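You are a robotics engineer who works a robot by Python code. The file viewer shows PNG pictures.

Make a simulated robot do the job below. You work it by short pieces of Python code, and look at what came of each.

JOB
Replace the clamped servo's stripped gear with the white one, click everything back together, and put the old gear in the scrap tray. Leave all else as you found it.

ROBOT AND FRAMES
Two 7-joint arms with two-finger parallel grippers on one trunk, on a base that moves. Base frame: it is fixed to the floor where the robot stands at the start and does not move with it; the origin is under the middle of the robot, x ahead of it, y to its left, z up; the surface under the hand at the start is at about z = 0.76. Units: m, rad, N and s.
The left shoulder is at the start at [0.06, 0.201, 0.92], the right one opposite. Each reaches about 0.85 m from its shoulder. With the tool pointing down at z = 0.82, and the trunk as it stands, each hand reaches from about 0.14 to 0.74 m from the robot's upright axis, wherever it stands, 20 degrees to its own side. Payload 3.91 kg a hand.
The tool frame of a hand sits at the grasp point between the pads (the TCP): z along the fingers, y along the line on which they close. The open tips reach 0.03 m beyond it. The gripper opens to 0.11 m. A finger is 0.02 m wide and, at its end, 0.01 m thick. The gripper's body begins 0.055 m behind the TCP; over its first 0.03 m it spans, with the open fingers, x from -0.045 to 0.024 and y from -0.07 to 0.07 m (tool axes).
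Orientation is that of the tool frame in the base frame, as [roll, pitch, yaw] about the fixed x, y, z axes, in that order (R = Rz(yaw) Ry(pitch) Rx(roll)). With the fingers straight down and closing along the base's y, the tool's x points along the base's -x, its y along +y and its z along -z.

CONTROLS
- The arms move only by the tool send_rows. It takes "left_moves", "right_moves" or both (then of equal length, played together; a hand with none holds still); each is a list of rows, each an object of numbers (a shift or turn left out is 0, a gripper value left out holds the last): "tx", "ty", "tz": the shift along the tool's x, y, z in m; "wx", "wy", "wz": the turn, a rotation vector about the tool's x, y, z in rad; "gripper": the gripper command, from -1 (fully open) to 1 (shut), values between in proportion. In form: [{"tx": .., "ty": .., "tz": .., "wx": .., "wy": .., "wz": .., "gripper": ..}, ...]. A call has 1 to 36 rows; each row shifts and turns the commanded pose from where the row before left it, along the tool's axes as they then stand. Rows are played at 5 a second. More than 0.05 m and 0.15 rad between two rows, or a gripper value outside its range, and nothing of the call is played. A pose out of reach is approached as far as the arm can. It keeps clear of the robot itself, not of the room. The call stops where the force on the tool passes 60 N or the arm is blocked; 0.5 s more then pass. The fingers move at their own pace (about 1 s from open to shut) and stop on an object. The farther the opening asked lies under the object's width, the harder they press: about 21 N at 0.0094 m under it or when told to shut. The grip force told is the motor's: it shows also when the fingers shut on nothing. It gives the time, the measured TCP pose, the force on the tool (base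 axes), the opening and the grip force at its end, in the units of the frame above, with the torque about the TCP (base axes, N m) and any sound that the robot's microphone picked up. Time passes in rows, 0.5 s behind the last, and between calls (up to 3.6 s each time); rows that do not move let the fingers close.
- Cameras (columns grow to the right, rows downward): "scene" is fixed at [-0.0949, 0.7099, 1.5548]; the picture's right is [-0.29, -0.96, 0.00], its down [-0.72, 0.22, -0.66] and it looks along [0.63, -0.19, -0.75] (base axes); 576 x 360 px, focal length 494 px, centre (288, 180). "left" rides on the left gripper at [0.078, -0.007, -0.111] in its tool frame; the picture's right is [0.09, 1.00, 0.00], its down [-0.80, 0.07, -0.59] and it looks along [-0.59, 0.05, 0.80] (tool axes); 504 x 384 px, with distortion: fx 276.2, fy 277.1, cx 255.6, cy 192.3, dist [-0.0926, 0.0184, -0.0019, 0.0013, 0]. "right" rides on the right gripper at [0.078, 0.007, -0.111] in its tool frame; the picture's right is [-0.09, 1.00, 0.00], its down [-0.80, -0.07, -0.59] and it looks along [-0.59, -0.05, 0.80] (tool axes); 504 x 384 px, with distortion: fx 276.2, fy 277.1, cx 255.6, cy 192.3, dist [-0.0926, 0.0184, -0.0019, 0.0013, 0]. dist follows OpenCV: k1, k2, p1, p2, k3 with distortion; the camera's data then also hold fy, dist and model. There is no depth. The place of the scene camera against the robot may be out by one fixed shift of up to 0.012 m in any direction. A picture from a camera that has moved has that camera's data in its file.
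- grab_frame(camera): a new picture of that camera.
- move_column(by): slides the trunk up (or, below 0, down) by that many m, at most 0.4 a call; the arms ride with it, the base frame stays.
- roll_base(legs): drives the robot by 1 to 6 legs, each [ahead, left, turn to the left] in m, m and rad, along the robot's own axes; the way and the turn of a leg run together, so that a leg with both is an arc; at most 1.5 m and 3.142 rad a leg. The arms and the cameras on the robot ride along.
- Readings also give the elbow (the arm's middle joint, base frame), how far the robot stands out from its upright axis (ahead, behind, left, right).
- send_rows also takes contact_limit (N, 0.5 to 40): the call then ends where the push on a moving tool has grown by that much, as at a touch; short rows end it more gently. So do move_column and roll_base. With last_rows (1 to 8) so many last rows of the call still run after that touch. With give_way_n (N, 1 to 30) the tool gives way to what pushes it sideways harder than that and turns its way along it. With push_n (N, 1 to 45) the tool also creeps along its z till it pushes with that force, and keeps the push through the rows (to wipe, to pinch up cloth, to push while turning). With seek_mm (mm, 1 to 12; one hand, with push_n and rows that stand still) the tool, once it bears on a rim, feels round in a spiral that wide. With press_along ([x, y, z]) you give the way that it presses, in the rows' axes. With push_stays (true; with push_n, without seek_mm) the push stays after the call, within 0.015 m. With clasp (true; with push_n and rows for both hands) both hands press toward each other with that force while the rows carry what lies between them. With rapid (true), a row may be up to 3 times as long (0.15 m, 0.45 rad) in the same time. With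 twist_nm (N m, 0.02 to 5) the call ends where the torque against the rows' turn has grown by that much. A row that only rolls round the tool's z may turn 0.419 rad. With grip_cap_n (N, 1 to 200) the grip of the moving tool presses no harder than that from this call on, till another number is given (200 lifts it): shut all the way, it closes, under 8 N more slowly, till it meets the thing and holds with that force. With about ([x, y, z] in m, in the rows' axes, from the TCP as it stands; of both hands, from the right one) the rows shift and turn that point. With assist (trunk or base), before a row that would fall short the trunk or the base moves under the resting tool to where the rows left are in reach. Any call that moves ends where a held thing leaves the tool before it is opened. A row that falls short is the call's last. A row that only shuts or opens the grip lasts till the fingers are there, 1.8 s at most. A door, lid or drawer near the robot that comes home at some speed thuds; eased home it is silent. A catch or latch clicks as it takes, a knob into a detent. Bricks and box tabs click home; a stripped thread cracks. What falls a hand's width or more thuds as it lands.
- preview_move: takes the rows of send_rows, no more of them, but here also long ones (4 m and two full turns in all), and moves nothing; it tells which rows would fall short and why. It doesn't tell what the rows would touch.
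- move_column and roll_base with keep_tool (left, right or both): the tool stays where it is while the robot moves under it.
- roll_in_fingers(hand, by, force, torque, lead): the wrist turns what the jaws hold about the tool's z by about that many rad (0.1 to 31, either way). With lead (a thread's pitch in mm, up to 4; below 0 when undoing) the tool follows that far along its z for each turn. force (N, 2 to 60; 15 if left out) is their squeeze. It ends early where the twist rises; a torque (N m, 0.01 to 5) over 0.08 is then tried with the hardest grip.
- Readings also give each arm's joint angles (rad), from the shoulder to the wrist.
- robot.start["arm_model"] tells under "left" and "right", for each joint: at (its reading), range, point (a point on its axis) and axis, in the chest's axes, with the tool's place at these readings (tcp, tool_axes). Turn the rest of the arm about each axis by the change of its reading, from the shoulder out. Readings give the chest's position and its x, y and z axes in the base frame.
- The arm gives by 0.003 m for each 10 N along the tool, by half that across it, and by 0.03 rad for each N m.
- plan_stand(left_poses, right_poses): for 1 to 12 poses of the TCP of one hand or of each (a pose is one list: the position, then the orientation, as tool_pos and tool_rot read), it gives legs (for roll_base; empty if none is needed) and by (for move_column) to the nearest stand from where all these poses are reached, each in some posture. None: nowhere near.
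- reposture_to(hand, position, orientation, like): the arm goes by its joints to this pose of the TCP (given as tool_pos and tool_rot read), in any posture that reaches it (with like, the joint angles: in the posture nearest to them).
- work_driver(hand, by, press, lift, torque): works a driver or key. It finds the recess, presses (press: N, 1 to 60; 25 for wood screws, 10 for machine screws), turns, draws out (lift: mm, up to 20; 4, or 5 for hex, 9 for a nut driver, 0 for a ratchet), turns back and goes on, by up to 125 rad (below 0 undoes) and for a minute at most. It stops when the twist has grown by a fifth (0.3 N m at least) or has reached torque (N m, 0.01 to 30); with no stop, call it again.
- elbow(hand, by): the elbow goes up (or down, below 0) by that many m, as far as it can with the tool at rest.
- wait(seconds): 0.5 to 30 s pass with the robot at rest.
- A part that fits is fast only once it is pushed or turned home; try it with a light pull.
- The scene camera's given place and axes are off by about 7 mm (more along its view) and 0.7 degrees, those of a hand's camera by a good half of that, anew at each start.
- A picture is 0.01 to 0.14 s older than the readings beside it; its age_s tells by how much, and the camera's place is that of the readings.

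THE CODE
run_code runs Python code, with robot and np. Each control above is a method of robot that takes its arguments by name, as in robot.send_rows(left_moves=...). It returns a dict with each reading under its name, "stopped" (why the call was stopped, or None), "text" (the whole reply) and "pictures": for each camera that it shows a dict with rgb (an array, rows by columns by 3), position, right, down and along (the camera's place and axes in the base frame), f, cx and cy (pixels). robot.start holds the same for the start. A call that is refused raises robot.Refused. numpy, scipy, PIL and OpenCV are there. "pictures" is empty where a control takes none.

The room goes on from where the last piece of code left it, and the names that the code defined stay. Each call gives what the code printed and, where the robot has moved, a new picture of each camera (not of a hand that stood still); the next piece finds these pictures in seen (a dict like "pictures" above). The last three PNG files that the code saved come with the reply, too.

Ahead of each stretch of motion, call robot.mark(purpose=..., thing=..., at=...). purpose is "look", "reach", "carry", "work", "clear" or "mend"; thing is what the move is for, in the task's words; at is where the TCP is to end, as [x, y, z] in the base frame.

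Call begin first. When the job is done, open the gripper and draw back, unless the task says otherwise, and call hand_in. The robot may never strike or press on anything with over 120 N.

Request:
begin()

```text
The code runs in /workdir/runs/start0.
time: 0.0
left_tool_pos: [0.4272, 0.4442, 0.9781]
left_tool_rot: [-3.14, -0.001, 3.141]
left_force: [-0.4, 0.2, -0.7]
left_moment: [0.04, -0.01, 0.0]
left_finger_gap: 0.1101
left_grasp_force: 0.0
left_joint angles: [0.3, 0.236, -0.075, 1.325, -0.311, 1.454, -0.354]
left_elbow: [0.136, 0.3361, 1.2254]
right_tool_pos: [0.3055, 0.0436, 1.0235]
right_tool_rot: [-3.14, -0.004, 3.141]
right_force: [0.0, 0.4, 0.4]
right_moment: [0.01, -0.01, 0.0]
right_finger_gap: 0.11
right_grasp_force: 0.0
right_joint angles: [-0.829, 0.374, 0.148, 1.557, -0.248, 1.511, 1.026]
right_elbow: [0.1425, -0.2244, 1.2443]
trunk travel left (down, up): [-0.364, 0.226]
robot x, y, heading: [0.0008, -0.001, -0.005]
stands out: [0.476, 0.287, 0.515, 0.298]
chest position: [0.0009, 0.001, 0.9191]
chest axes: [[1.0, 0.0, -0.0014], [0.0, 1.0, -0.001], [0.0014, 0.001, 1.0]]
at 0 s; pictures: scene, right, left
```

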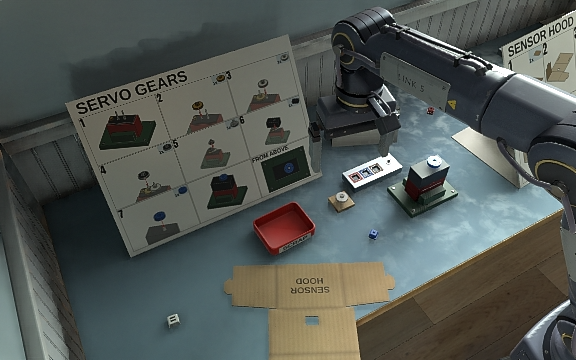

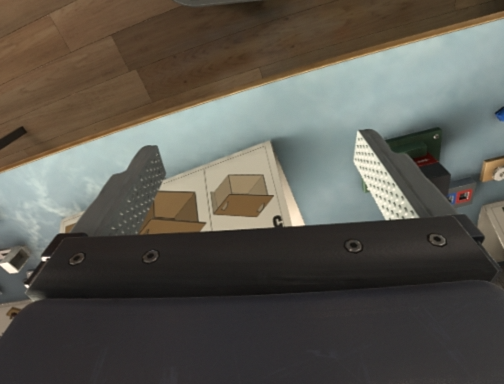

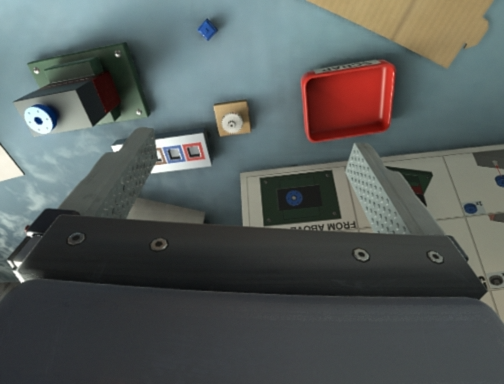

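```python
from PIL import Image
import cv2, json
print(robot.start.keys())
print(robot.start['text'])
P=robot.start['pictures']
for k,v in P.items():
    print(k,{a:b for a,b in v.items() if a!='rgb'})
def crop(p,box,s,name):
    im=Image.fromarray(p['rgb'] if isinstance(p,dict) else p).crop(box)
    im=im.resize((int(im.width*s),int(im.height*s)),Image.BICUBIC); im.save(name)
crop(P['scene'],(60,30,330,260),5,'a.png')
crop(P['scene'],(310,130,480,250),8,'b.png')
crop(P['left'],(0,0,300,240),4,'c.png')
print(robot.start['arm_model'])
```

```text
dict_keys(['stopped', 'text', 'time', 'left_tool_pos', 'left_tool_rot', 'left_force', 'left_moment', 'left_finger_gap', 'left_grasp_force', 'left_joint angles', 'left_elbow', 'right_tool_pos', 'right_tool_rot', 'right_force', 'right_moment', 'right_finger_gap', 'right_grasp_force', 'right_joint angles', 'right_elbow', 'trunk travel left (down, up)', 'robot x, y, heading', 'stands out', 'chest position', 'chest axes', 'pictures', 'arm_model'])
time: 0.0
left_tool_pos: [0.4272, 0.4442, 0.9781]
left_tool_rot: [-3.14, -0.001, 3.141]
left_force: [-0.4, 0.2, -0.7]
left_moment: [0.04, -0.01, 0.0]
left_finger_gap: 0.1101
left_grasp_force: 0.0
left_joint angles: [0.3, 0.236, -0.075, 1.325, -0.311, 1.454, -0.354]
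left_elbow: [0.136, 0.3361, 1.2254]
right_tool_pos: [0.3055, 0.0436, 1.0235]
right_tool_rot: [-3.14, -0.004, 3.141]
right_force: [0.0, 0.4, 0.4]
right_moment: [0.01, -0.01, 0.0]
right_finger_gap: 0.11
right_grasp_force: 0.0
right_joint angles: [-0.829, 0.374, 0.148, 1.557, -0.248, 1.511, 1.026]
right_elbow: [0.1425, -0.2244, 1.2443]
trunk travel left (down, up): [-0.364, 0.226]
robot x, y, heading: [0.0008, -0.001, -0.005]
stands out: [0.476, 0.287, 0.515, 0.298]
chest position: [0.0009, 0.001, 0.9191]
chest axes: [[1.0, 0.0, -0.0014], [0.0, 1.0, -0.001], [0.0014, 0.001, 1.0]]
scene {'position': array([-0.0949,  0.7099,  1.5548]), 'right': array([-0.2904, -0.9569,  0.    ]), 'down': array([-0.7189,  0.2181, -0.66  ]), 'along': array([ 0.6316, -0.1916, -0.7513]), 'f': 494.5, 'cx': 288.0, 'cy': 180.0, 'age_s': 0.016}
right {'position': array([0.2276, 0.0506, 1.1353]), 'right': array([ 0.0871,  0.9962, -0.0012]), 'down': array([ 0.8023, -0.0694,  0.5928]), 'along': array([ 0.5905, -0.0526, -0.8054]), 'f': 276.2, 'cx': 255.6, 'cy': 192.3, 'fy': 277.1, 'dist': array([-0.0926,  0.0184, -0.0019,  0.0013,  0.    ]), 'model': 'radial', 'age_s': 0.031}
left {'position': array([0.3493, 0.4378, 1.0882]), 'right': array([-0.0879,  0.9961, -0.0012]), 'down': array([0.8013, 0.0714, 0.594 ]), 'along': array([ 0.5917,  0.0513, -0.8045]), 'f': 276.2, 'cx': 255.6, 'cy': 192.3, 'fy': 277.1, 'dist': array([-0.0926,  0.0184, -0.0019,  0.0013,  0.    ]), 'model': 'radial', 'age_s': 0.033}
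{'left': {'at': [0.29932, 0.23632, -0.07453, 1.32523, -0.31015, 1.45368, -0.35378], 'range': [[-2.25147, 2.25147], [-1.46608, 2.05949], [-2.56563, 2.56563], [0.03491, 2.6529], [-2.86234, 2.86234], [-2.00713, 2.00713], [-3.00197, 3.00197]], 'point': [[0.0589, 0.1454, -0.1507], [0.0587, 0.2005, 0.0005], [0.0813, 0.2408, 0.0908], [0.1339, 0.3348, 0.3014], [0.227, 0.3692, 0.2901], [0.4247, 0.4423, 0.266], [0.4249, 0.4424, 0.196]], 'axis': [[-0.0013, 0.342, 0.9397], [-0.2944, 0.8979, -0.3272], [-0.2225, -0.3973, -0.8903], [-0.3629, 0.8813, -0.3027], [-0.9319, -0.3446, 0.1137], [-0.3468, 0.9379, 0.0006], [-0.0028, -0.0017, 1.0]], 'slides': [False, False, False, False, False, False, False], 'tcp': [0.4253, 0.4426, 0.061], 'tool_axes': [[-1.0, -0.0004, -0.0028], [-0.0004, 1.0, 0.0017], [0.0028, 0.0017, -1.0]]}, 'right': {'at': [-0.82921, 0.37263, 0.14783, 1.55771, -0.24801, 1.51215, 1.02643], 'range': [[-2.25147, 2.25147], [-1.46608, 2.05949], [-2.56563, 2.56563], [0.03491, 2.6529], [-2.86234, 2.86234], [-2.00713, 2.00713], [-3.00197, 3.00197]], 'point': [[0.0589, -0.147, -0.151], [0.0587, -0.2023, 0.0001], [0.0835, -0.2092, 0.0982], [0.1414, -0.2254, 0.327], [0.193, -0.1401, 0.3213], [0.3027, 0.0411, 0.3093], [0.3028, 0.0412, 0.2393]], 'axis': [[0.0013, 0.3438, -0.939], [-0.7377, 0.6343, 0.2313], [0.2446, -0.0681, 0.9672], [-0.8223, 0.5139, 0.2442], [0.5169, 0.8541, -0.0569], [-0.8556, 0.5177, -0.0009], [0.0017, 0.001, -1.0]], 'slides': [False, False, False, False, False, False, False], 'tcp': [0.3031, 0.0413, 0.1043], 'tool_axes': [[-1.0, -0.0002, -0.0017], [-0.0002, 1.0, 0.001], [0.0017, 0.001, -1.0]]}}
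at 0 s; pictures: a.png, b.png, c.png
```

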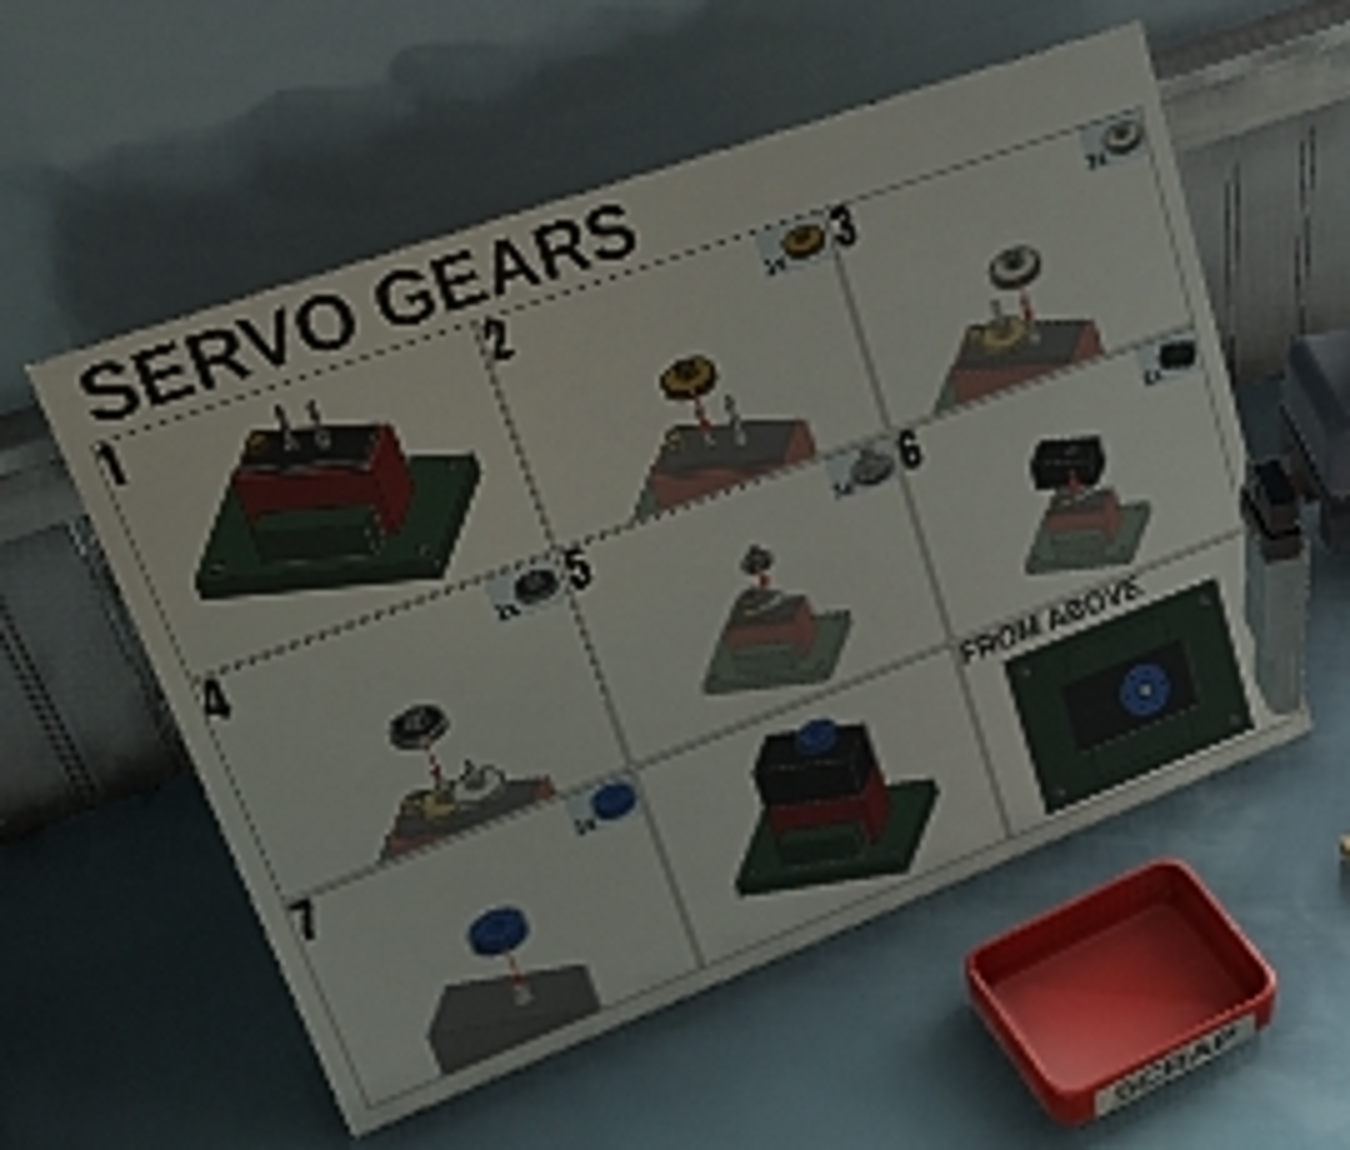

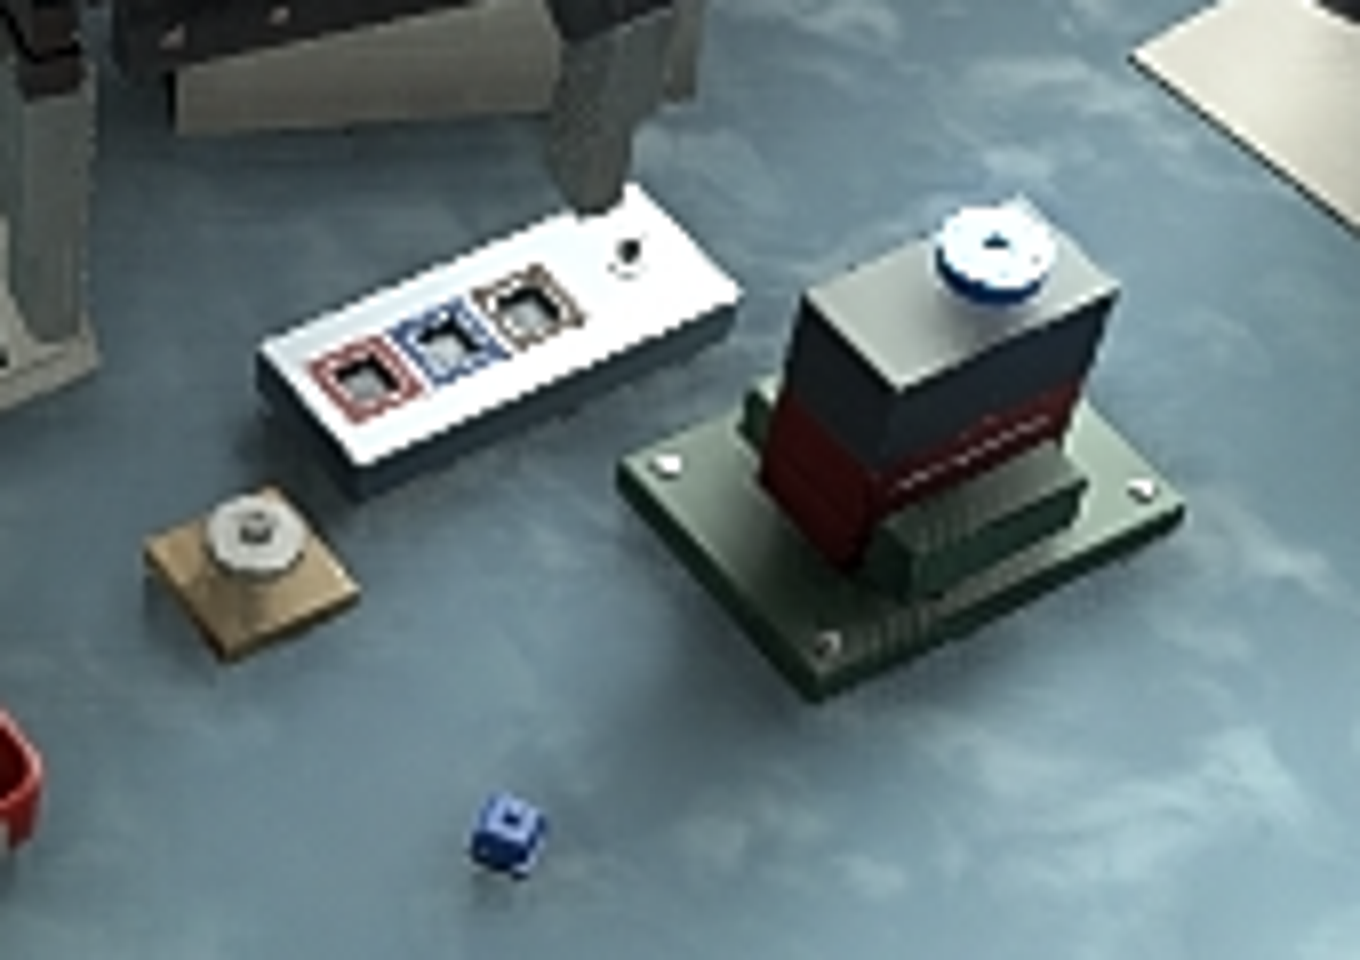

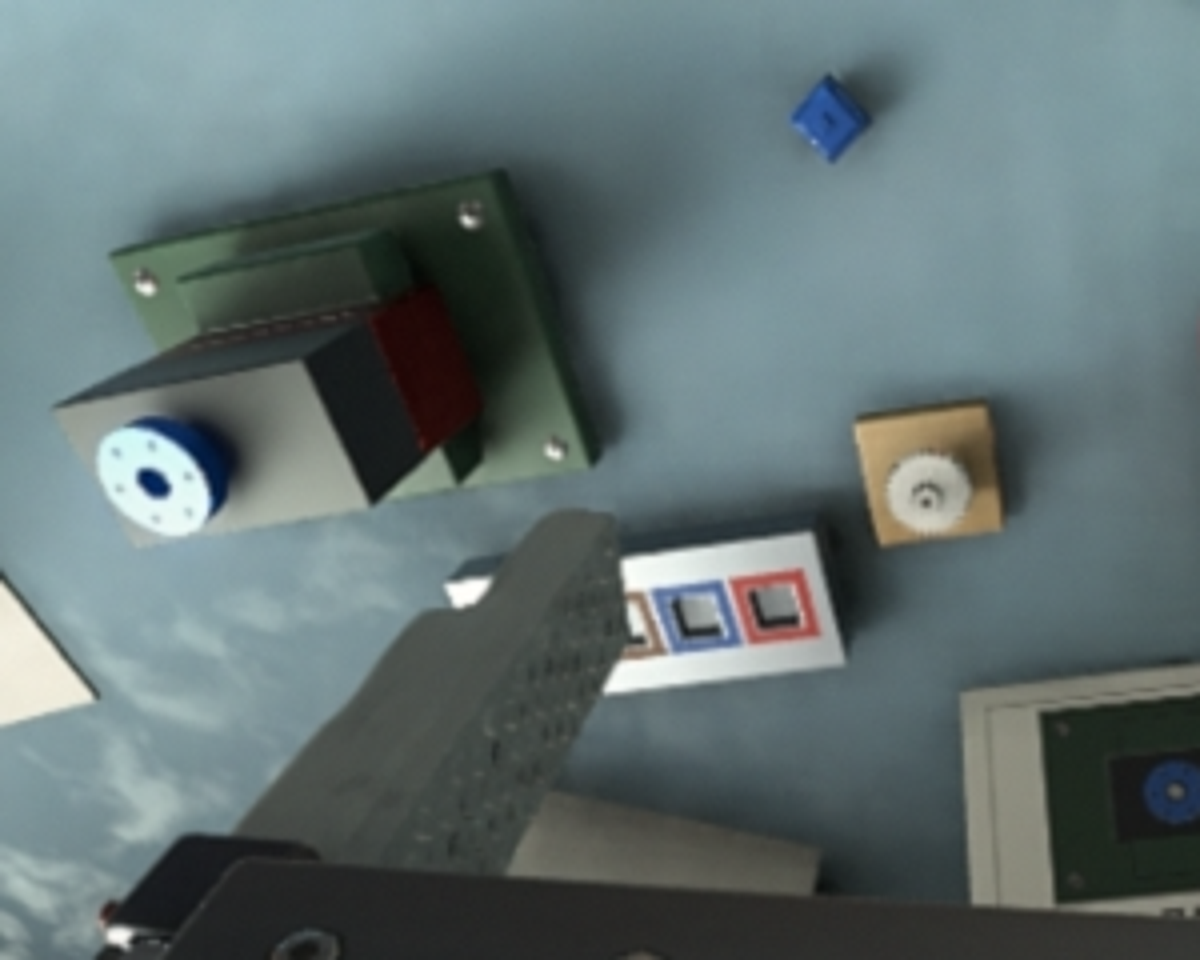

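```python
def avg(cam,n=8):
    fr=[robot.grab_frame(camera=cam)['pictures'][cam] for i in range(n)]
    p=dict(fr[-1]); p['rgbf']=np.mean([f['rgb'].astype(float) for f in fr],0); p['rgb']=np.clip(p['rgbf']+.5,0,255).astype(np.uint8)
    return p
S0=avg('scene',12); L0=avg('left',8); R0=avg('right',4)
src=np.float32([[60+27/5,30+367/5],[60+1140/5,30+20/5],[60+1311/5,30+729/5],[60+358/5,30+1137/5]])-0.5
W,H=1500,1150
M=cv2.getPerspectiveTransform(src,np.float32([[0,0],[W,0],[W,H],[0,H]]))
o=cv2.warpPerspective(S0['rgbf'].astype(np.float32),M,(W,H),flags=cv2.INTER_LANCZOS4)
Image.fromarray(np.clip(o*2,0,255).astype(np.uint8)).save('a.png')
crop(S0,(0,0,576,360),2.7,'b.png')
crop(L0,(0,0,504,384),3,'c.png')
print(robot.grab_frame(camera='left')['text'])
```

```text
taken
at 0 s; pictures: a.png, b.png, c.png
```

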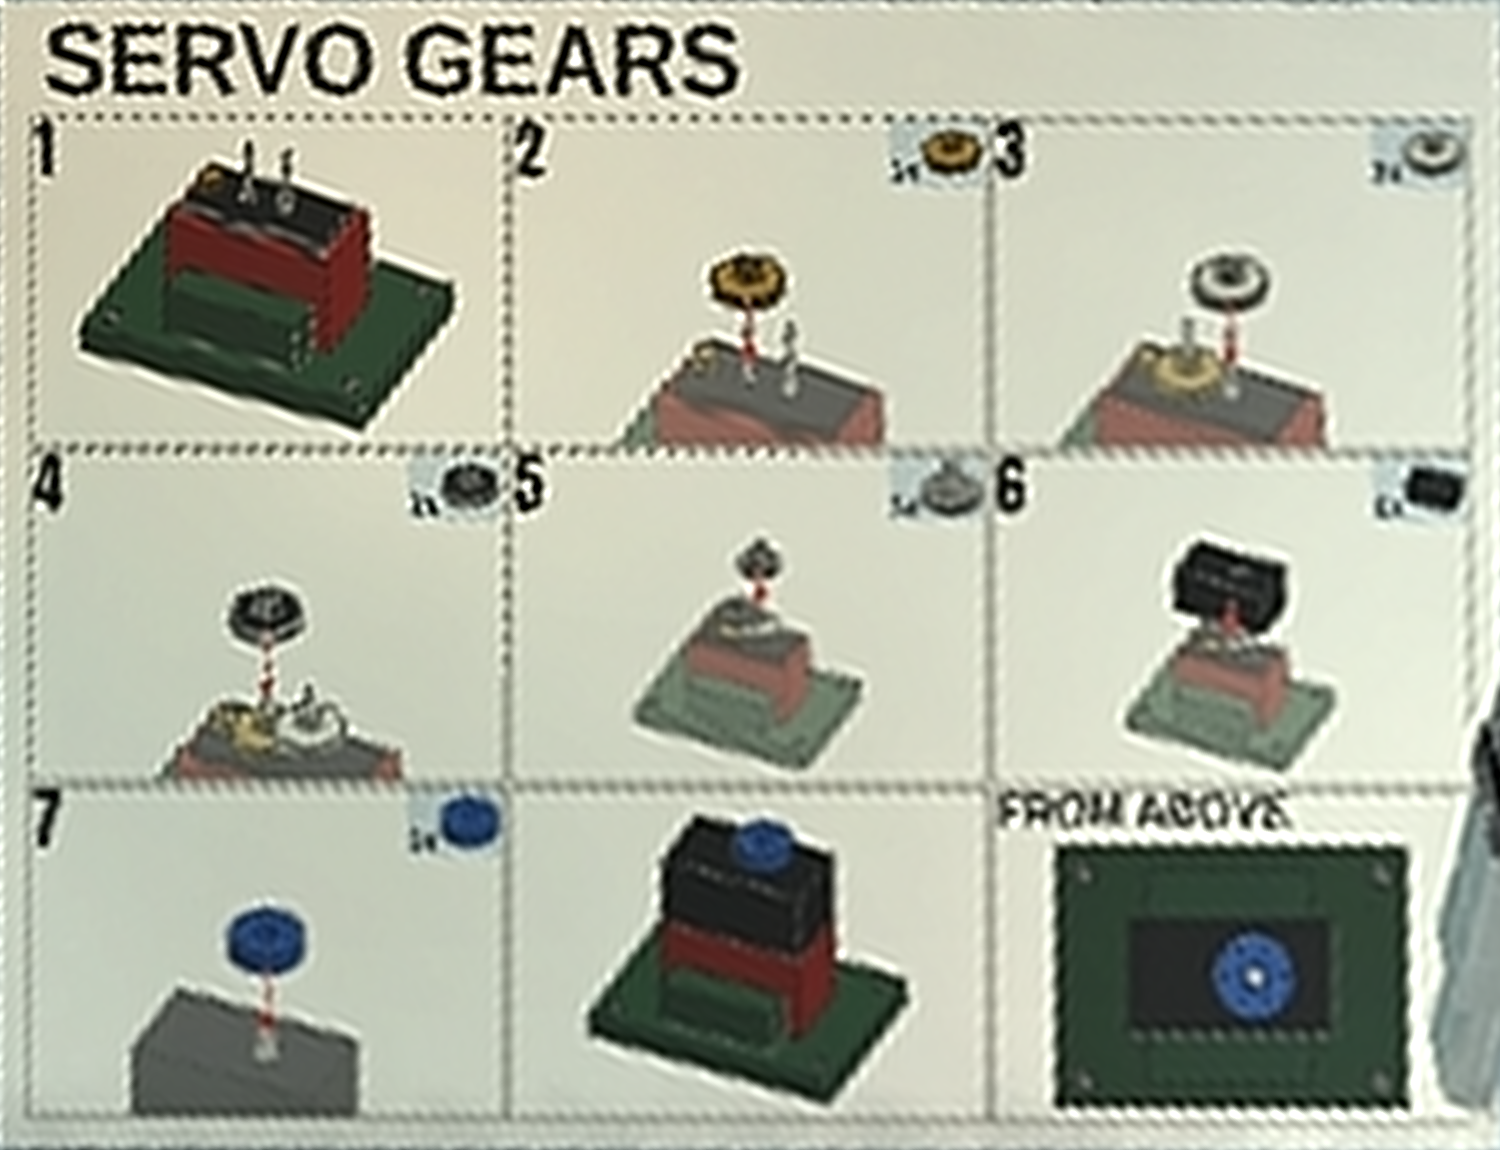

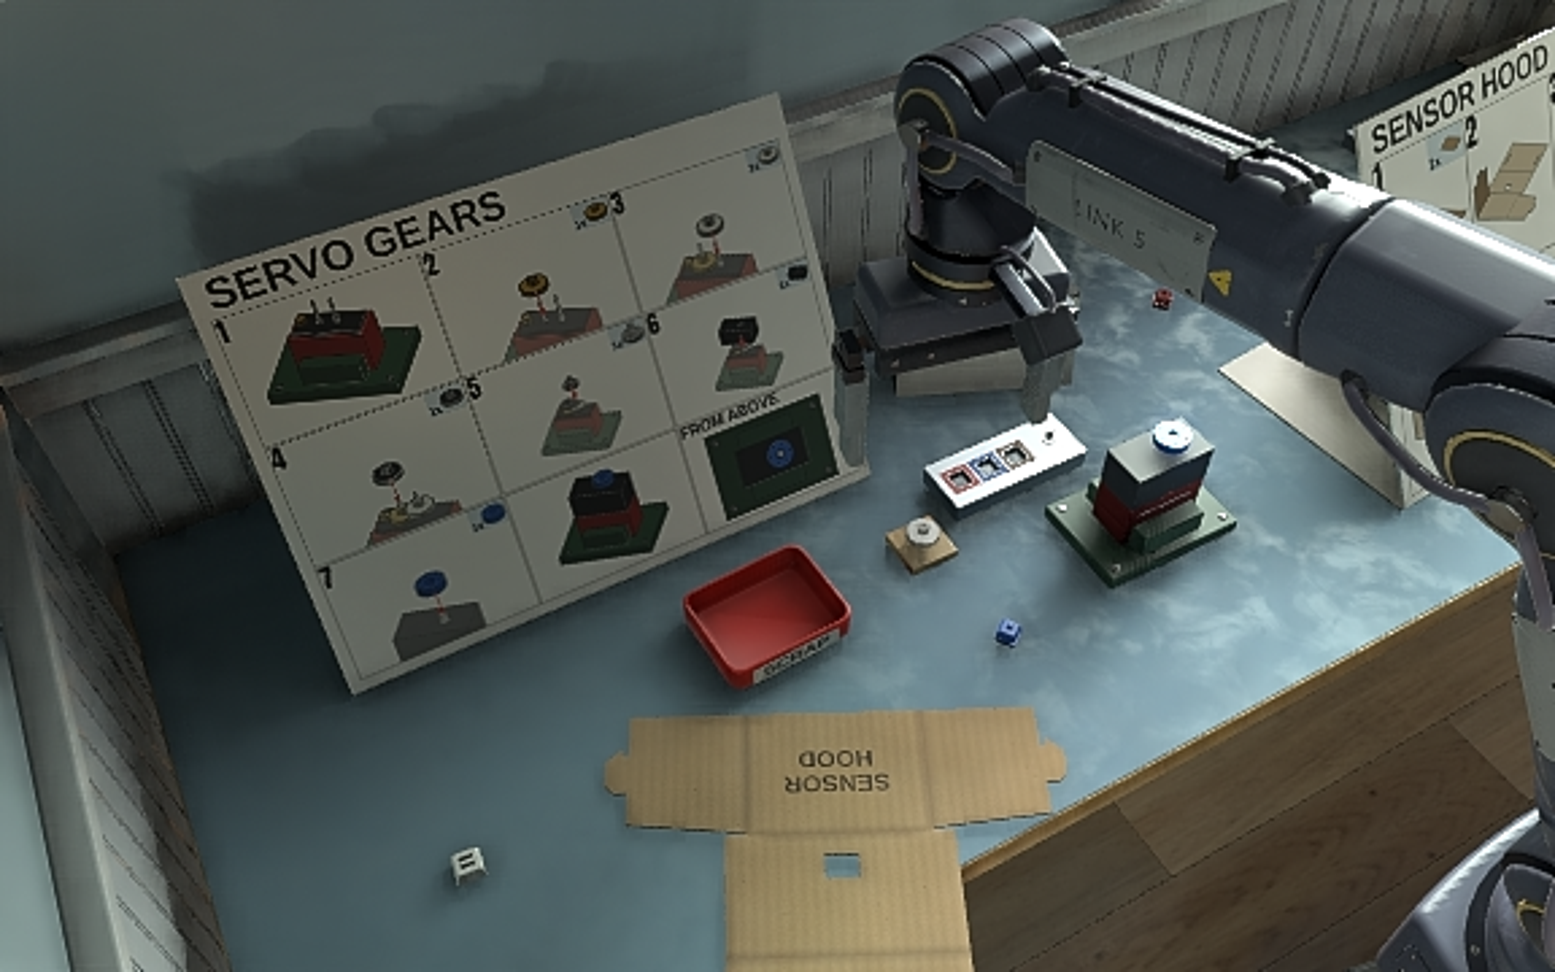

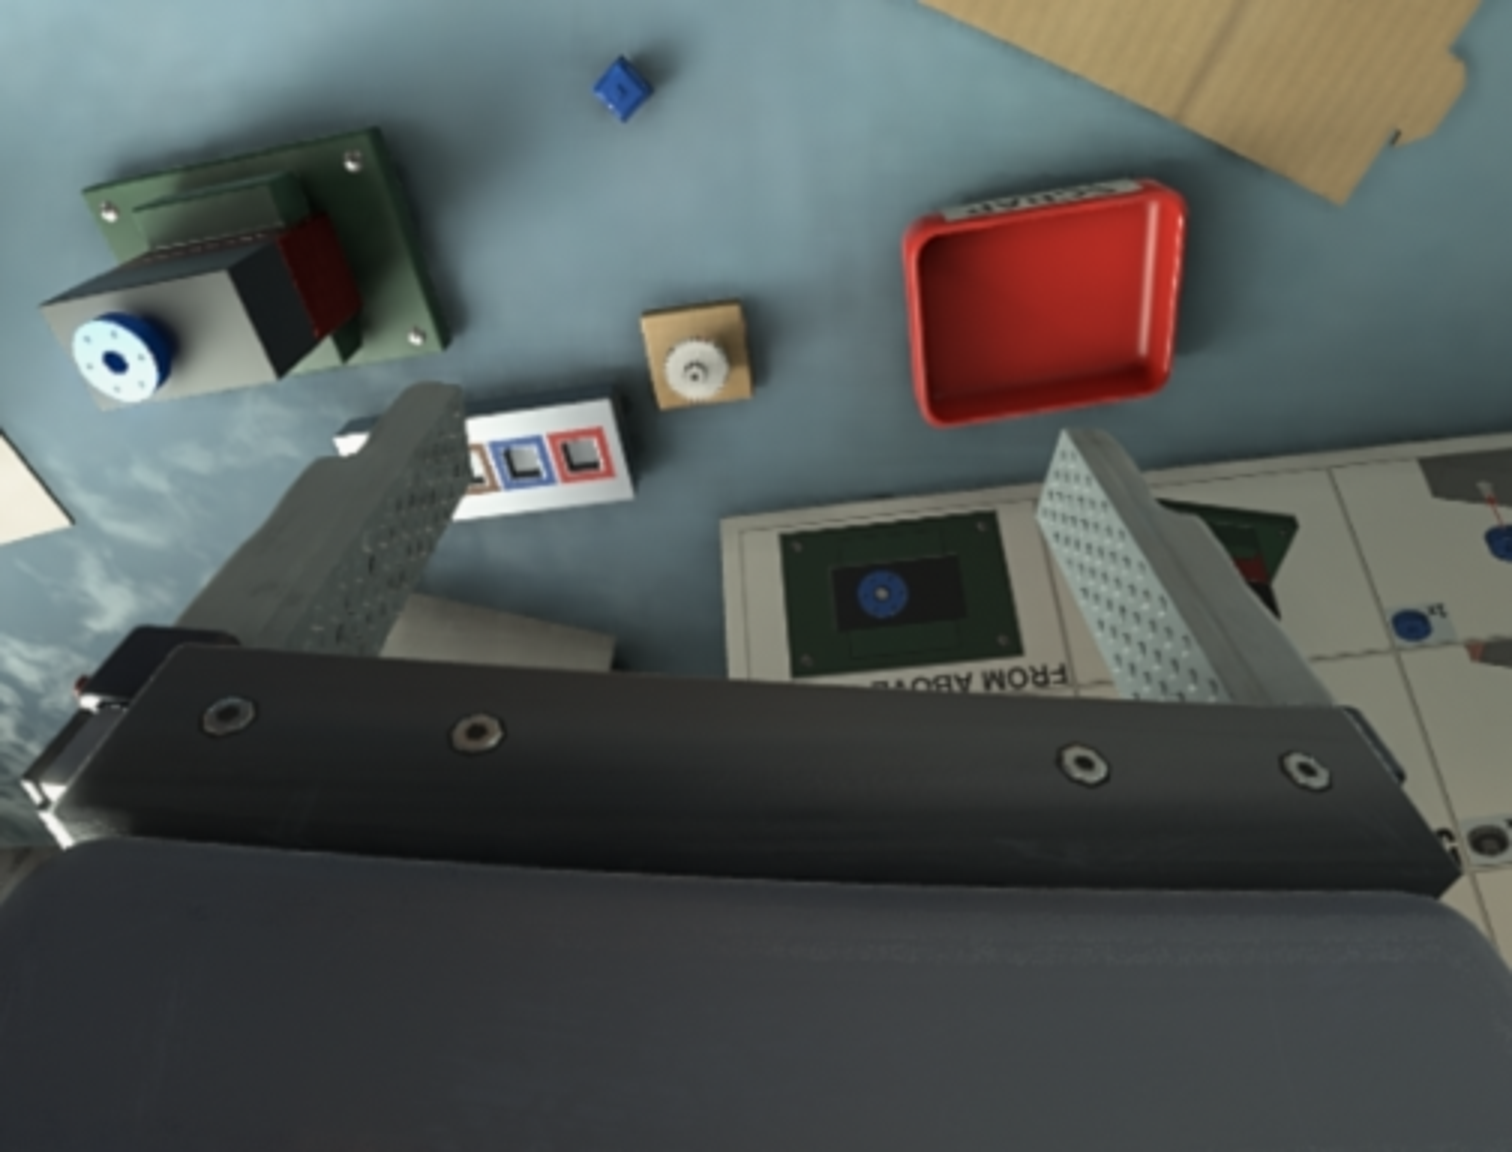

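```python
from scipy.spatial.transform import Rotation as Rot
from scipy.optimize import least_squares
np.set_printoptions(precision=4,suppress=True,linewidth=150)
def camR(p): 
    M=np.array([p['right'],p['down'],p['along']]).T
    U,_,Vt=np.linalg.svd(M); return U@Vt
def Kof(p): return np.array([[p['f'],0,p['cx']],[0,p.get('fy',p['f']),p['cy']],[0,0,1.]])
def ray(p,uv):
    n=cv2.undistortPointsIter(np.array([[uv]],float),Kof(p),np.array(p.get('dist',np.zeros(5)),float),None,None,(3,50,1e-9))[0,0]
    d=camR(p)@np.array([n[0],n[1],1.]); return np.array(p['position'],float),d/np.linalg.norm(d)
def proj(p,X):
    X=np.atleast_2d(np.array(X,float)); Xc=(X-p['position'])@camR(p)
    uv,_=cv2.projectPoints(Xc,np.zeros(3),np.zeros(3),Kof(p),np.array(p.get('dist',np.zeros(5)),float)); return uv[:,0]
def onz(p,uv,z):
    o,d=ray(p,uv); return o+d*(z-o[2])/d[2]
def tri(obs):
    A=np.zeros((3,3));b=np.zeros(3);rs=[ray(p,uv) for p,uv in obs]
    for o,d in rs:
        M=np.eye(3)-np.outer(d,d);A+=M;b+=M@o
    X=np.linalg.solve(A,b); return X,[round(float(np.linalg.norm(np.cross(X-o,d))),4) for o,d in rs]
sb=lambda x,y:(310+x/8,130+y/8); lc=lambda x,y:(x/4,y/4)
F={'horn':((997,243),(153,481)),'cFL':((805,293),(370,505)),'cNL':((900,392),(303,360)),'cNR':((1118,285),(55,407)),'cFR':((1020,197),(137,547)),
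'bFL':((668,465),(555,450)),'bNL':((828,645),(470,215)),'bNR':((1143,490),(146,283)),'white':((256,530),(927,497)),
'wNL':((225,645),(988,402)),'wNR':((360,585),(853,420)),'wFL':((143,545),(1003,528)),'blue':((510,820),(828,120)),'whFL':((257,348),(845,663)),'whNL':((355,465),(812,533))}
for k,(a,b) in F.items(): print(k,*tri([(S0,sb(*a)),(L0,lc(*b))]))
for k,uv in dict(tray1=(685,605),tray2=(795,545),tray3=(852,610),tray4=(738,675)).items(): print(k,onz(S0,np.array(uv)/2.7,0.785))
for k,uv in dict(boardBR=(870,477),boardBL=(355,695),edge1=(965,868),edge2=(1515,565),card=(1035,708),card2=(1065,765),st1=(1220,370),st2=(1400,508),box1=(897,395),box2=(1072,385),red=(1162,302)).items(): print(k,onz(S0,np.array(uv)/2.7,0.76))
crop(R0,(0,0,504,384),3,'c.png')
```

```text
horn [0.4548 0.2466 0.8596] [0.0007, 0.0007]
cFL [0.4621 0.2919 0.849 ] [0.0004, 0.0004]
cNL [0.4299 0.2816 0.8442] [0.0003, 0.0003]
cNR [0.4441 0.2161 0.8457] [0.001, 0.001]
cFR [0.4805 0.2224 0.8435] [0.0004, 0.0004]
bFL [0.4745 0.3097 0.7768] [0.0002, 0.0002]
bNL [0.4112 0.2947 0.7739] [0.0002, 0.0002]
bNR [0.4337 0.1944 0.7731] [0.0003, 0.0003]
white [0.4781 0.4216 0.7851] [0.001, 0.001]
wNL [0.4527 0.4378 0.7748] [0.0018, 0.0018]
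wNR [0.4602 0.3993 0.7764] [0.0013, 0.0013]
wFL [0.4936 0.4448 0.7687] [0.0014, 0.0014]
blue [0.3828 0.3923 0.7771] [0.001, 0.001]
whFL [0.5404 0.3967 0.7789] [0.0012, 0.0012]
whNL [0.4947 0.3873 0.78  ] [0.0012, 0.0012]
tray1 [0.4635 0.6093 0.785 ]
tray2 [0.493  0.5181 0.785 ]
tray3 [0.4248 0.497  0.785 ]
tray4 [0.3958 0.5893 0.785 ]
boardBR [0.561  0.4339 0.76  ]
boardBL [0.4733 0.8451 0.76  ]
edge1 [0.2307 0.4871 0.76  ]
edge2 [ 0.3362 -0.0013  0.76  ]
card [0.3261 0.3962 0.76  ]
card2 [0.2795 0.3952 0.76  ]
st1 [0.5898 0.1055 0.76  ]
st2 [0.4102 0.0486 0.76  ]
box1 [0.6417 0.3812 0.76  ]
box2 [0.6099 0.2349 0.76  ]
red [0.6839 0.1114 0.76  ]
at 0 s; pictures: c.png
```

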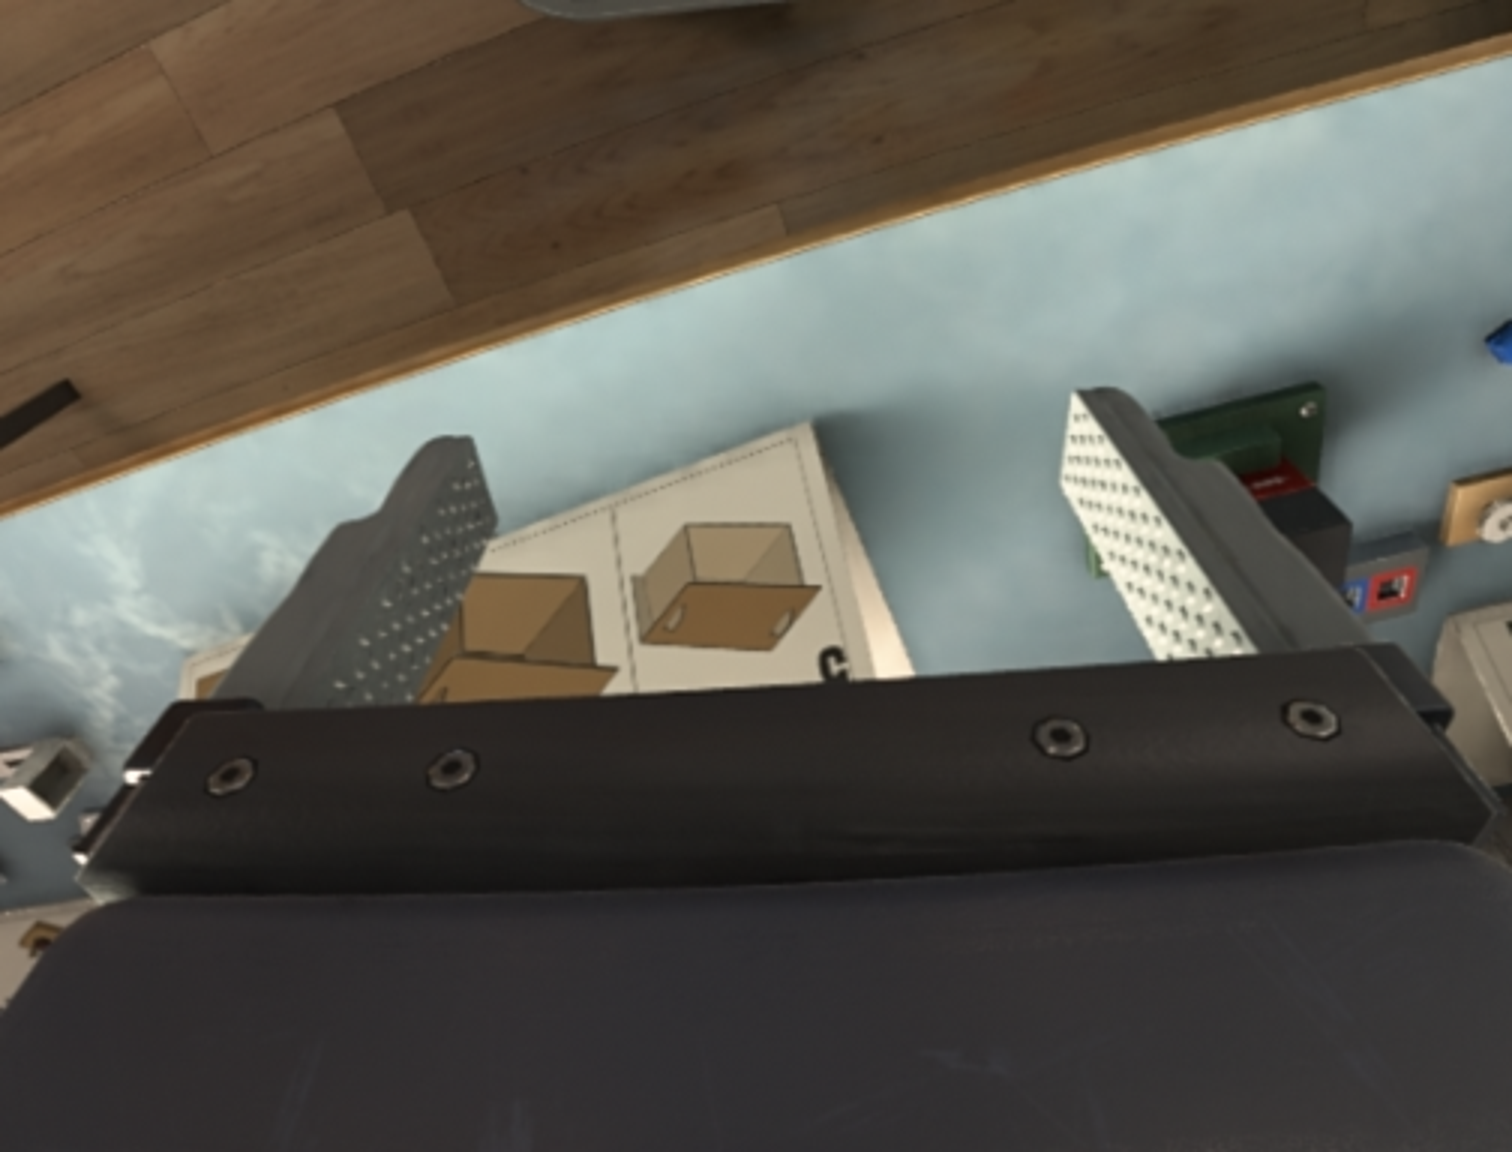

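```python
ST=dict(robot.start)
def pose(r=None):
    r=r or ST
    return np.array(r['left_tool_pos'],float),Rot.from_euler('xyz',r['left_tool_rot'])
def Rdown(yaw): # yaw: turn about base z from the start orientation
    return Rot.from_euler('z',yaw)*Rot.from_matrix(np.diag([-1.,1,-1]))
def gcmd(gap): return float(np.clip(1-gap/0.055,-1,1))
GL=[-1.0]
def mkrows(poses,p0,R0_,gs=None):
    rows=[];p,R=p0,R0_
    for i,(q,Q) in enumerate(poses):
        t=R.inv().apply(q-p); w=(R.inv()*Q).as_rotvec()
        row=dict(tx=float(t[0]),ty=float(t[1]),tz=float(t[2]),wx=float(w[0]),wy=float(w[1]),wz=float(w[2]))
        if gs is not None: row['gripper']=float(gs[i])
        rows.append(row);p,R=q,Q
    return rows
def path(way,R1=None,gap=None,v=0.03,rad=0.03,n=None,start=None,wmax=0.12):
    p0,R0_=start or pose()
    pts=[p0]+[np.array(w,float) for w in way]; R1=R0_ if R1 is None else R1
    d=[pts[0]]
    for i in range(1,len(pts)-1):
        a,b,c=pts[i-1:i+2]; la,lc_=np.linalg.norm(b-a),np.linalg.norm(c-b)
        r1=min(rad,la*(0.9 if i==1 else .5)); r2=min(rad,lc_*(0.9 if i==len(pts)-2 else .5))
        s=b+(a-b)/la*r1; e=b+(c-b)/lc_*r2
        for t in np.linspace(0,1,15): d.append((1-t)**2*s+2*t*(1-t)*b+t*t*e)
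    d.append(pts[-1]); d=np.array(d); s=np.r_[0,np.cumsum(np.linalg.norm(np.diff(d,axis=0),axis=1)+1e-9)]
    rv=(R0_.inv()*R1).as_rotvec()
    n=n or int(max(2,np.ceil(1.35*s[-1]/v),np.ceil(1.35*np.linalg.norm(rv)/wmax)))
    t=np.arange(1,n+1)/n; u=0.3*t+0.7*(3*t*t-2*t**3)
    poses=[(np.array([np.interp(x*s[-1],s,d[:,k]) for k in range(3)]),R0_*Rot.from_rotvec(rv*x)) for x in u]
    gs=None if gap is None else [GL[0]+(gcmd(gap)-GL[0])*min(1,x*1.5) for x in t]
    return mkrows(poses,p0,R0_,gs)
LOG=[]
def show(r):
    print('t',r['time'],'pos',r['left_tool_pos'],'rot',r['left_tool_rot'],'F',r['left_force'],'M',r['left_moment'],'gap',r['left_finger_gap'],'gf',r['left_grasp_force'],'stopped',r['stopped'])
    for l in r['text'].split('\n'):
        if not l.startswith(('time','left_','right_','trunk','robot x','stands','chest')): print('   >',l)
def send(rows,**k):
    r=robot.send_rows(left_moves=rows,**k); ST.clear(); ST.update(r); LOG.append({a:b for a,b in r.items() if a!='pictures'})
    for x in rows:
        if 'gripper' in x: GL[0]=x['gripper']
    show(r); return r
V={}
def snap(name,n=6):
    p=avg('left',n); p['tp'],p['tR']=pose(); p['gap']=ST['left_finger_gap']; V[name]=p; return p
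L0['tp'],L0['tR']=pose(); L0['gap']=0.11; V['L0']=L0
TH=np.radians(12.5); RG=Rdown(TH-np.pi/2)
rows=path([[0.452,0.27,0.96]],RG,gap=0.06)
print(len(rows)); print(robot.preview_move(left_moves=rows)['text'])
```

```text
16
every row is in reach
at 0 s; pictures: scene
```

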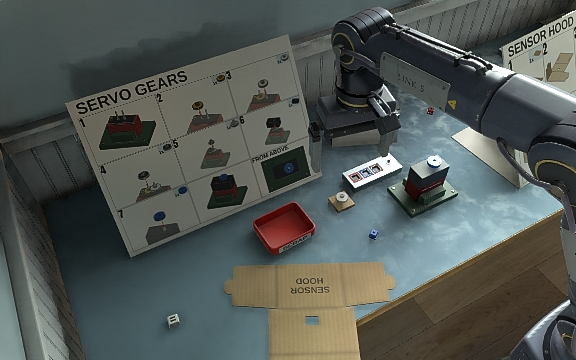

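```python
robot.mark(purpose='reach',thing='servo horn',at=[0.455,0.247,0.88])
r=send(path([[0.447,0.29,0.955]],RG,gap=0.06))
p=snap('L1'); crop(p,(0,0,504,300),3,'a.png'); print(r['text'])
```

```text
t 4.5 pos [0.4463, 0.2894, 0.9555] rot [3.138, 0.001, 1.791] F [0.2, 0.4, 0.8] M [0.01, 0.0, 0.0] gap 0.0601 gf 0.1 stopped None
   > left joints allow a turn about the tool's z of: [1.745, -4.363]
time: 4.5
left_tool_pos: [0.4463, 0.2894, 0.9555]
left_tool_rot: [3.138, 0.001, 1.791]
left_force: [0.2, 0.4, 0.8]
left_moment: [0.01, 0.0, 0.0]
left_finger_gap: 0.0601
left_grasp_force: 0.1
left_joint angles: [0.145, 0.243, 0.183, 1.562, -0.401, 1.365, -1.232]
left_elbow: [0.1396, 0.3244, 1.2247]
right_tool_pos: [0.3059, 0.0435, 1.0234]
right_tool_rot: [-3.14, -0.004, 3.141]
right_force: [-0.7, 0.3, 0.2]
right_moment: [-0.01, 0.03, -0.05]
right_finger_gap: 0.11
right_grasp_force: 0.1
right_joint angles: [-0.829, 0.375, 0.148, 1.555, -0.248, 1.513, 1.026]
right_elbow: [0.1448, -0.2245, 1.2486]
left joints allow a turn about the tool's z of: [1.745, -4.363]
trunk travel left (down, up): [-0.364, 0.226]
robot x, y, heading: [0.0008, -0.001, -0.005]
stands out: [0.506, 0.287, 0.391, 0.298]
chest position: [0.0009, 0.0008, 0.9191]
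chest axes: [[1.0, 0.0, -0.0014], [0.0, 1.0, -0.0007], [0.0014, 0.0007, 1.0]]
at 4 s; pictures: scene, left, a.png
```

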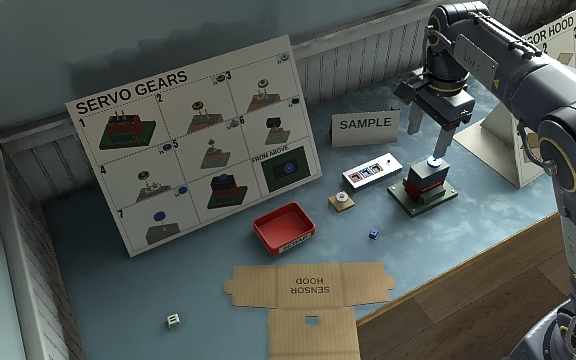

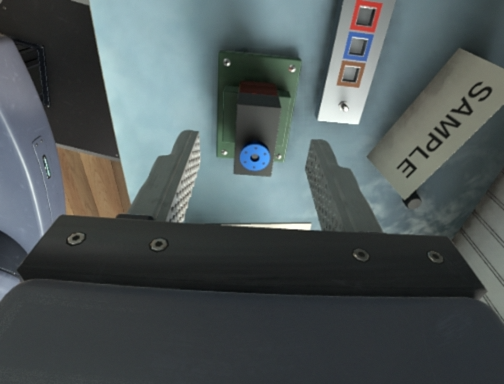

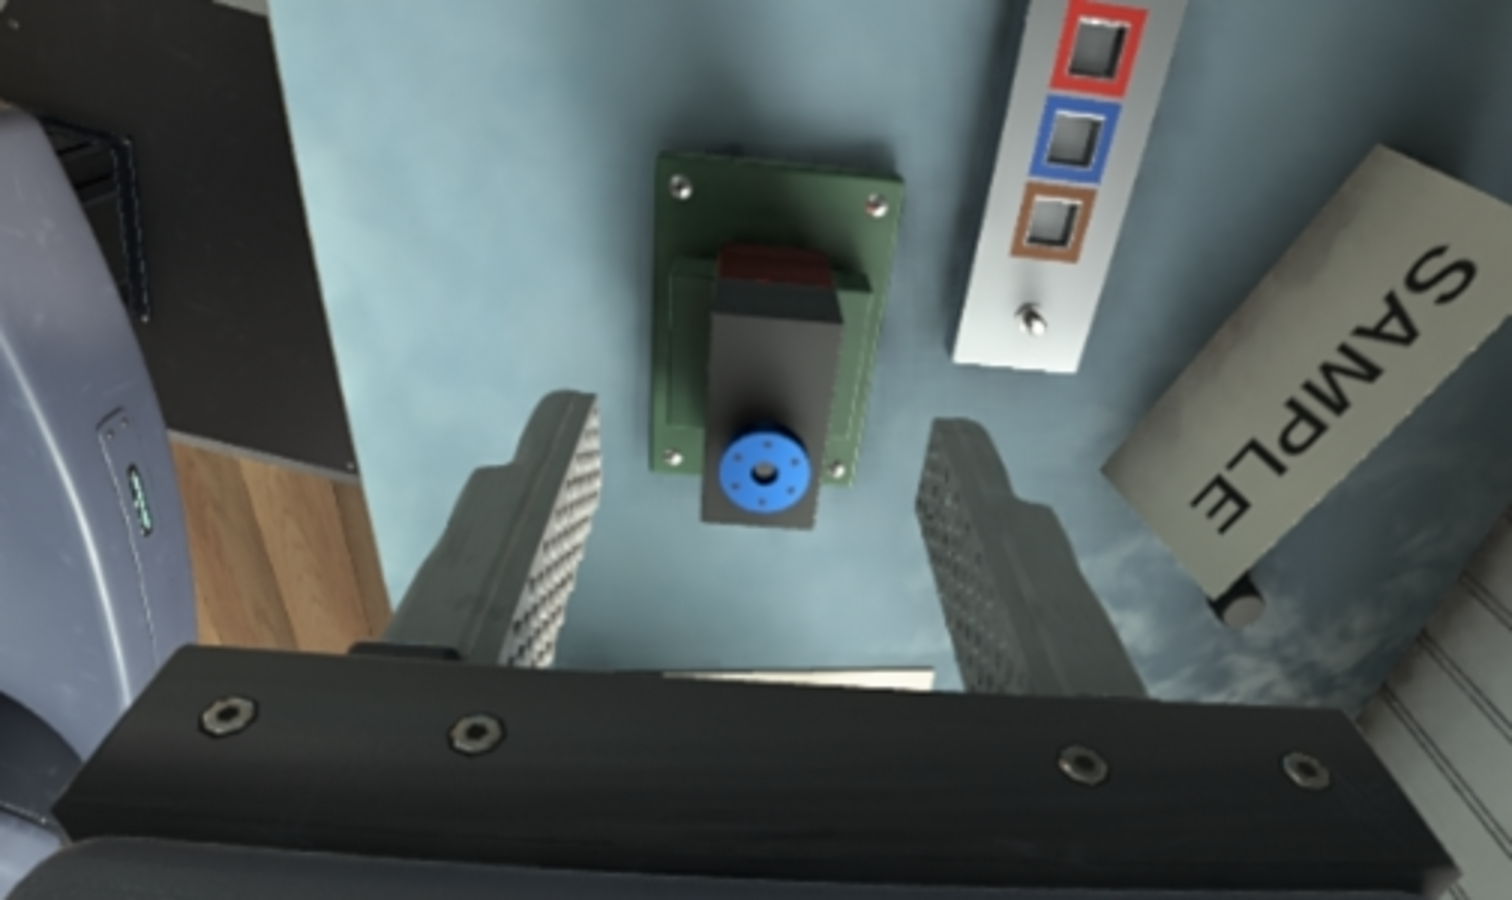

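```python
G1={'horn':(764,472),'cFL':(841,322),'cNL':(712,312),'cNR':(701,520),'cFR':(812,529),'bFL':(877,206),'bNL':(681,187),'bNR':(672,458)}
for k,uv in G1.items(): print(k,*tri([(V['L1'],np.array(uv)/3-.5),(L0,np.array(F[k][1])/4-.5)]))
def tproj(p,Xt): return proj(p,p['tp']+p['tR'].apply(Xt))
for n in ['L0','L1']:
    p=V[n];g=p['gap']/2
    print(n,p['tR'].inv().apply(p['position']-p['tp']), p['tR'].inv().as_matrix()@camR(p))
    print((tproj(p,[[.01,-g,.03],[-.01,-g,.03],[.01,g,.03],[-.01,g,.03]])+.5)*3)
crop(V['L1'],(170,35,350,195),8,'a.png')
crop(V['L0'],(0,30,180,190),8,'b.png')
```

```text
horn [0.454  0.2525 0.8631] [0.0028, 0.0028]
cFL [0.4611 0.297  0.8541] [0.0028, 0.0028]
cNL [0.4284 0.2888 0.8523] [0.0025, 0.0025]
cNR [0.4428 0.2232 0.8497] [0.0025, 0.0025]
cFR [0.4764 0.2322 0.8521] [0.0024, 0.0024]
bFL [0.4715 0.3162 0.7887] [0.0029, 0.0029]
bNL [0.4103 0.3023 0.787 ] [0.0031, 0.0031]
bNR [0.4316 0.2056 0.7844] [0.0027, 0.0027]
L0 [ 0.078  -0.0066 -0.11  ] [[ 0.0885 -0.8007 -0.5925]
 [ 0.9961  0.0709  0.0529]
 [-0.0003 -0.5949  0.8038]]
[[ 474.1057  402.4461]
 [ 485.6132  495.8563]
 [1058.5701  449.4244]
 [1030.3592  536.7461]]
L1 [ 0.0786 -0.0074 -0.1123] [[ 0.0861 -0.8004 -0.5933]
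 [ 0.9963  0.0688  0.0517]
 [-0.0005 -0.5955  0.8033]]
[[615.6412 409.6795]
 [617.5867 501.3697]
 [932.9105 434.588 ]
 [913.2926 523.0099]]
at 4 s; pictures: a.png, b.png
```

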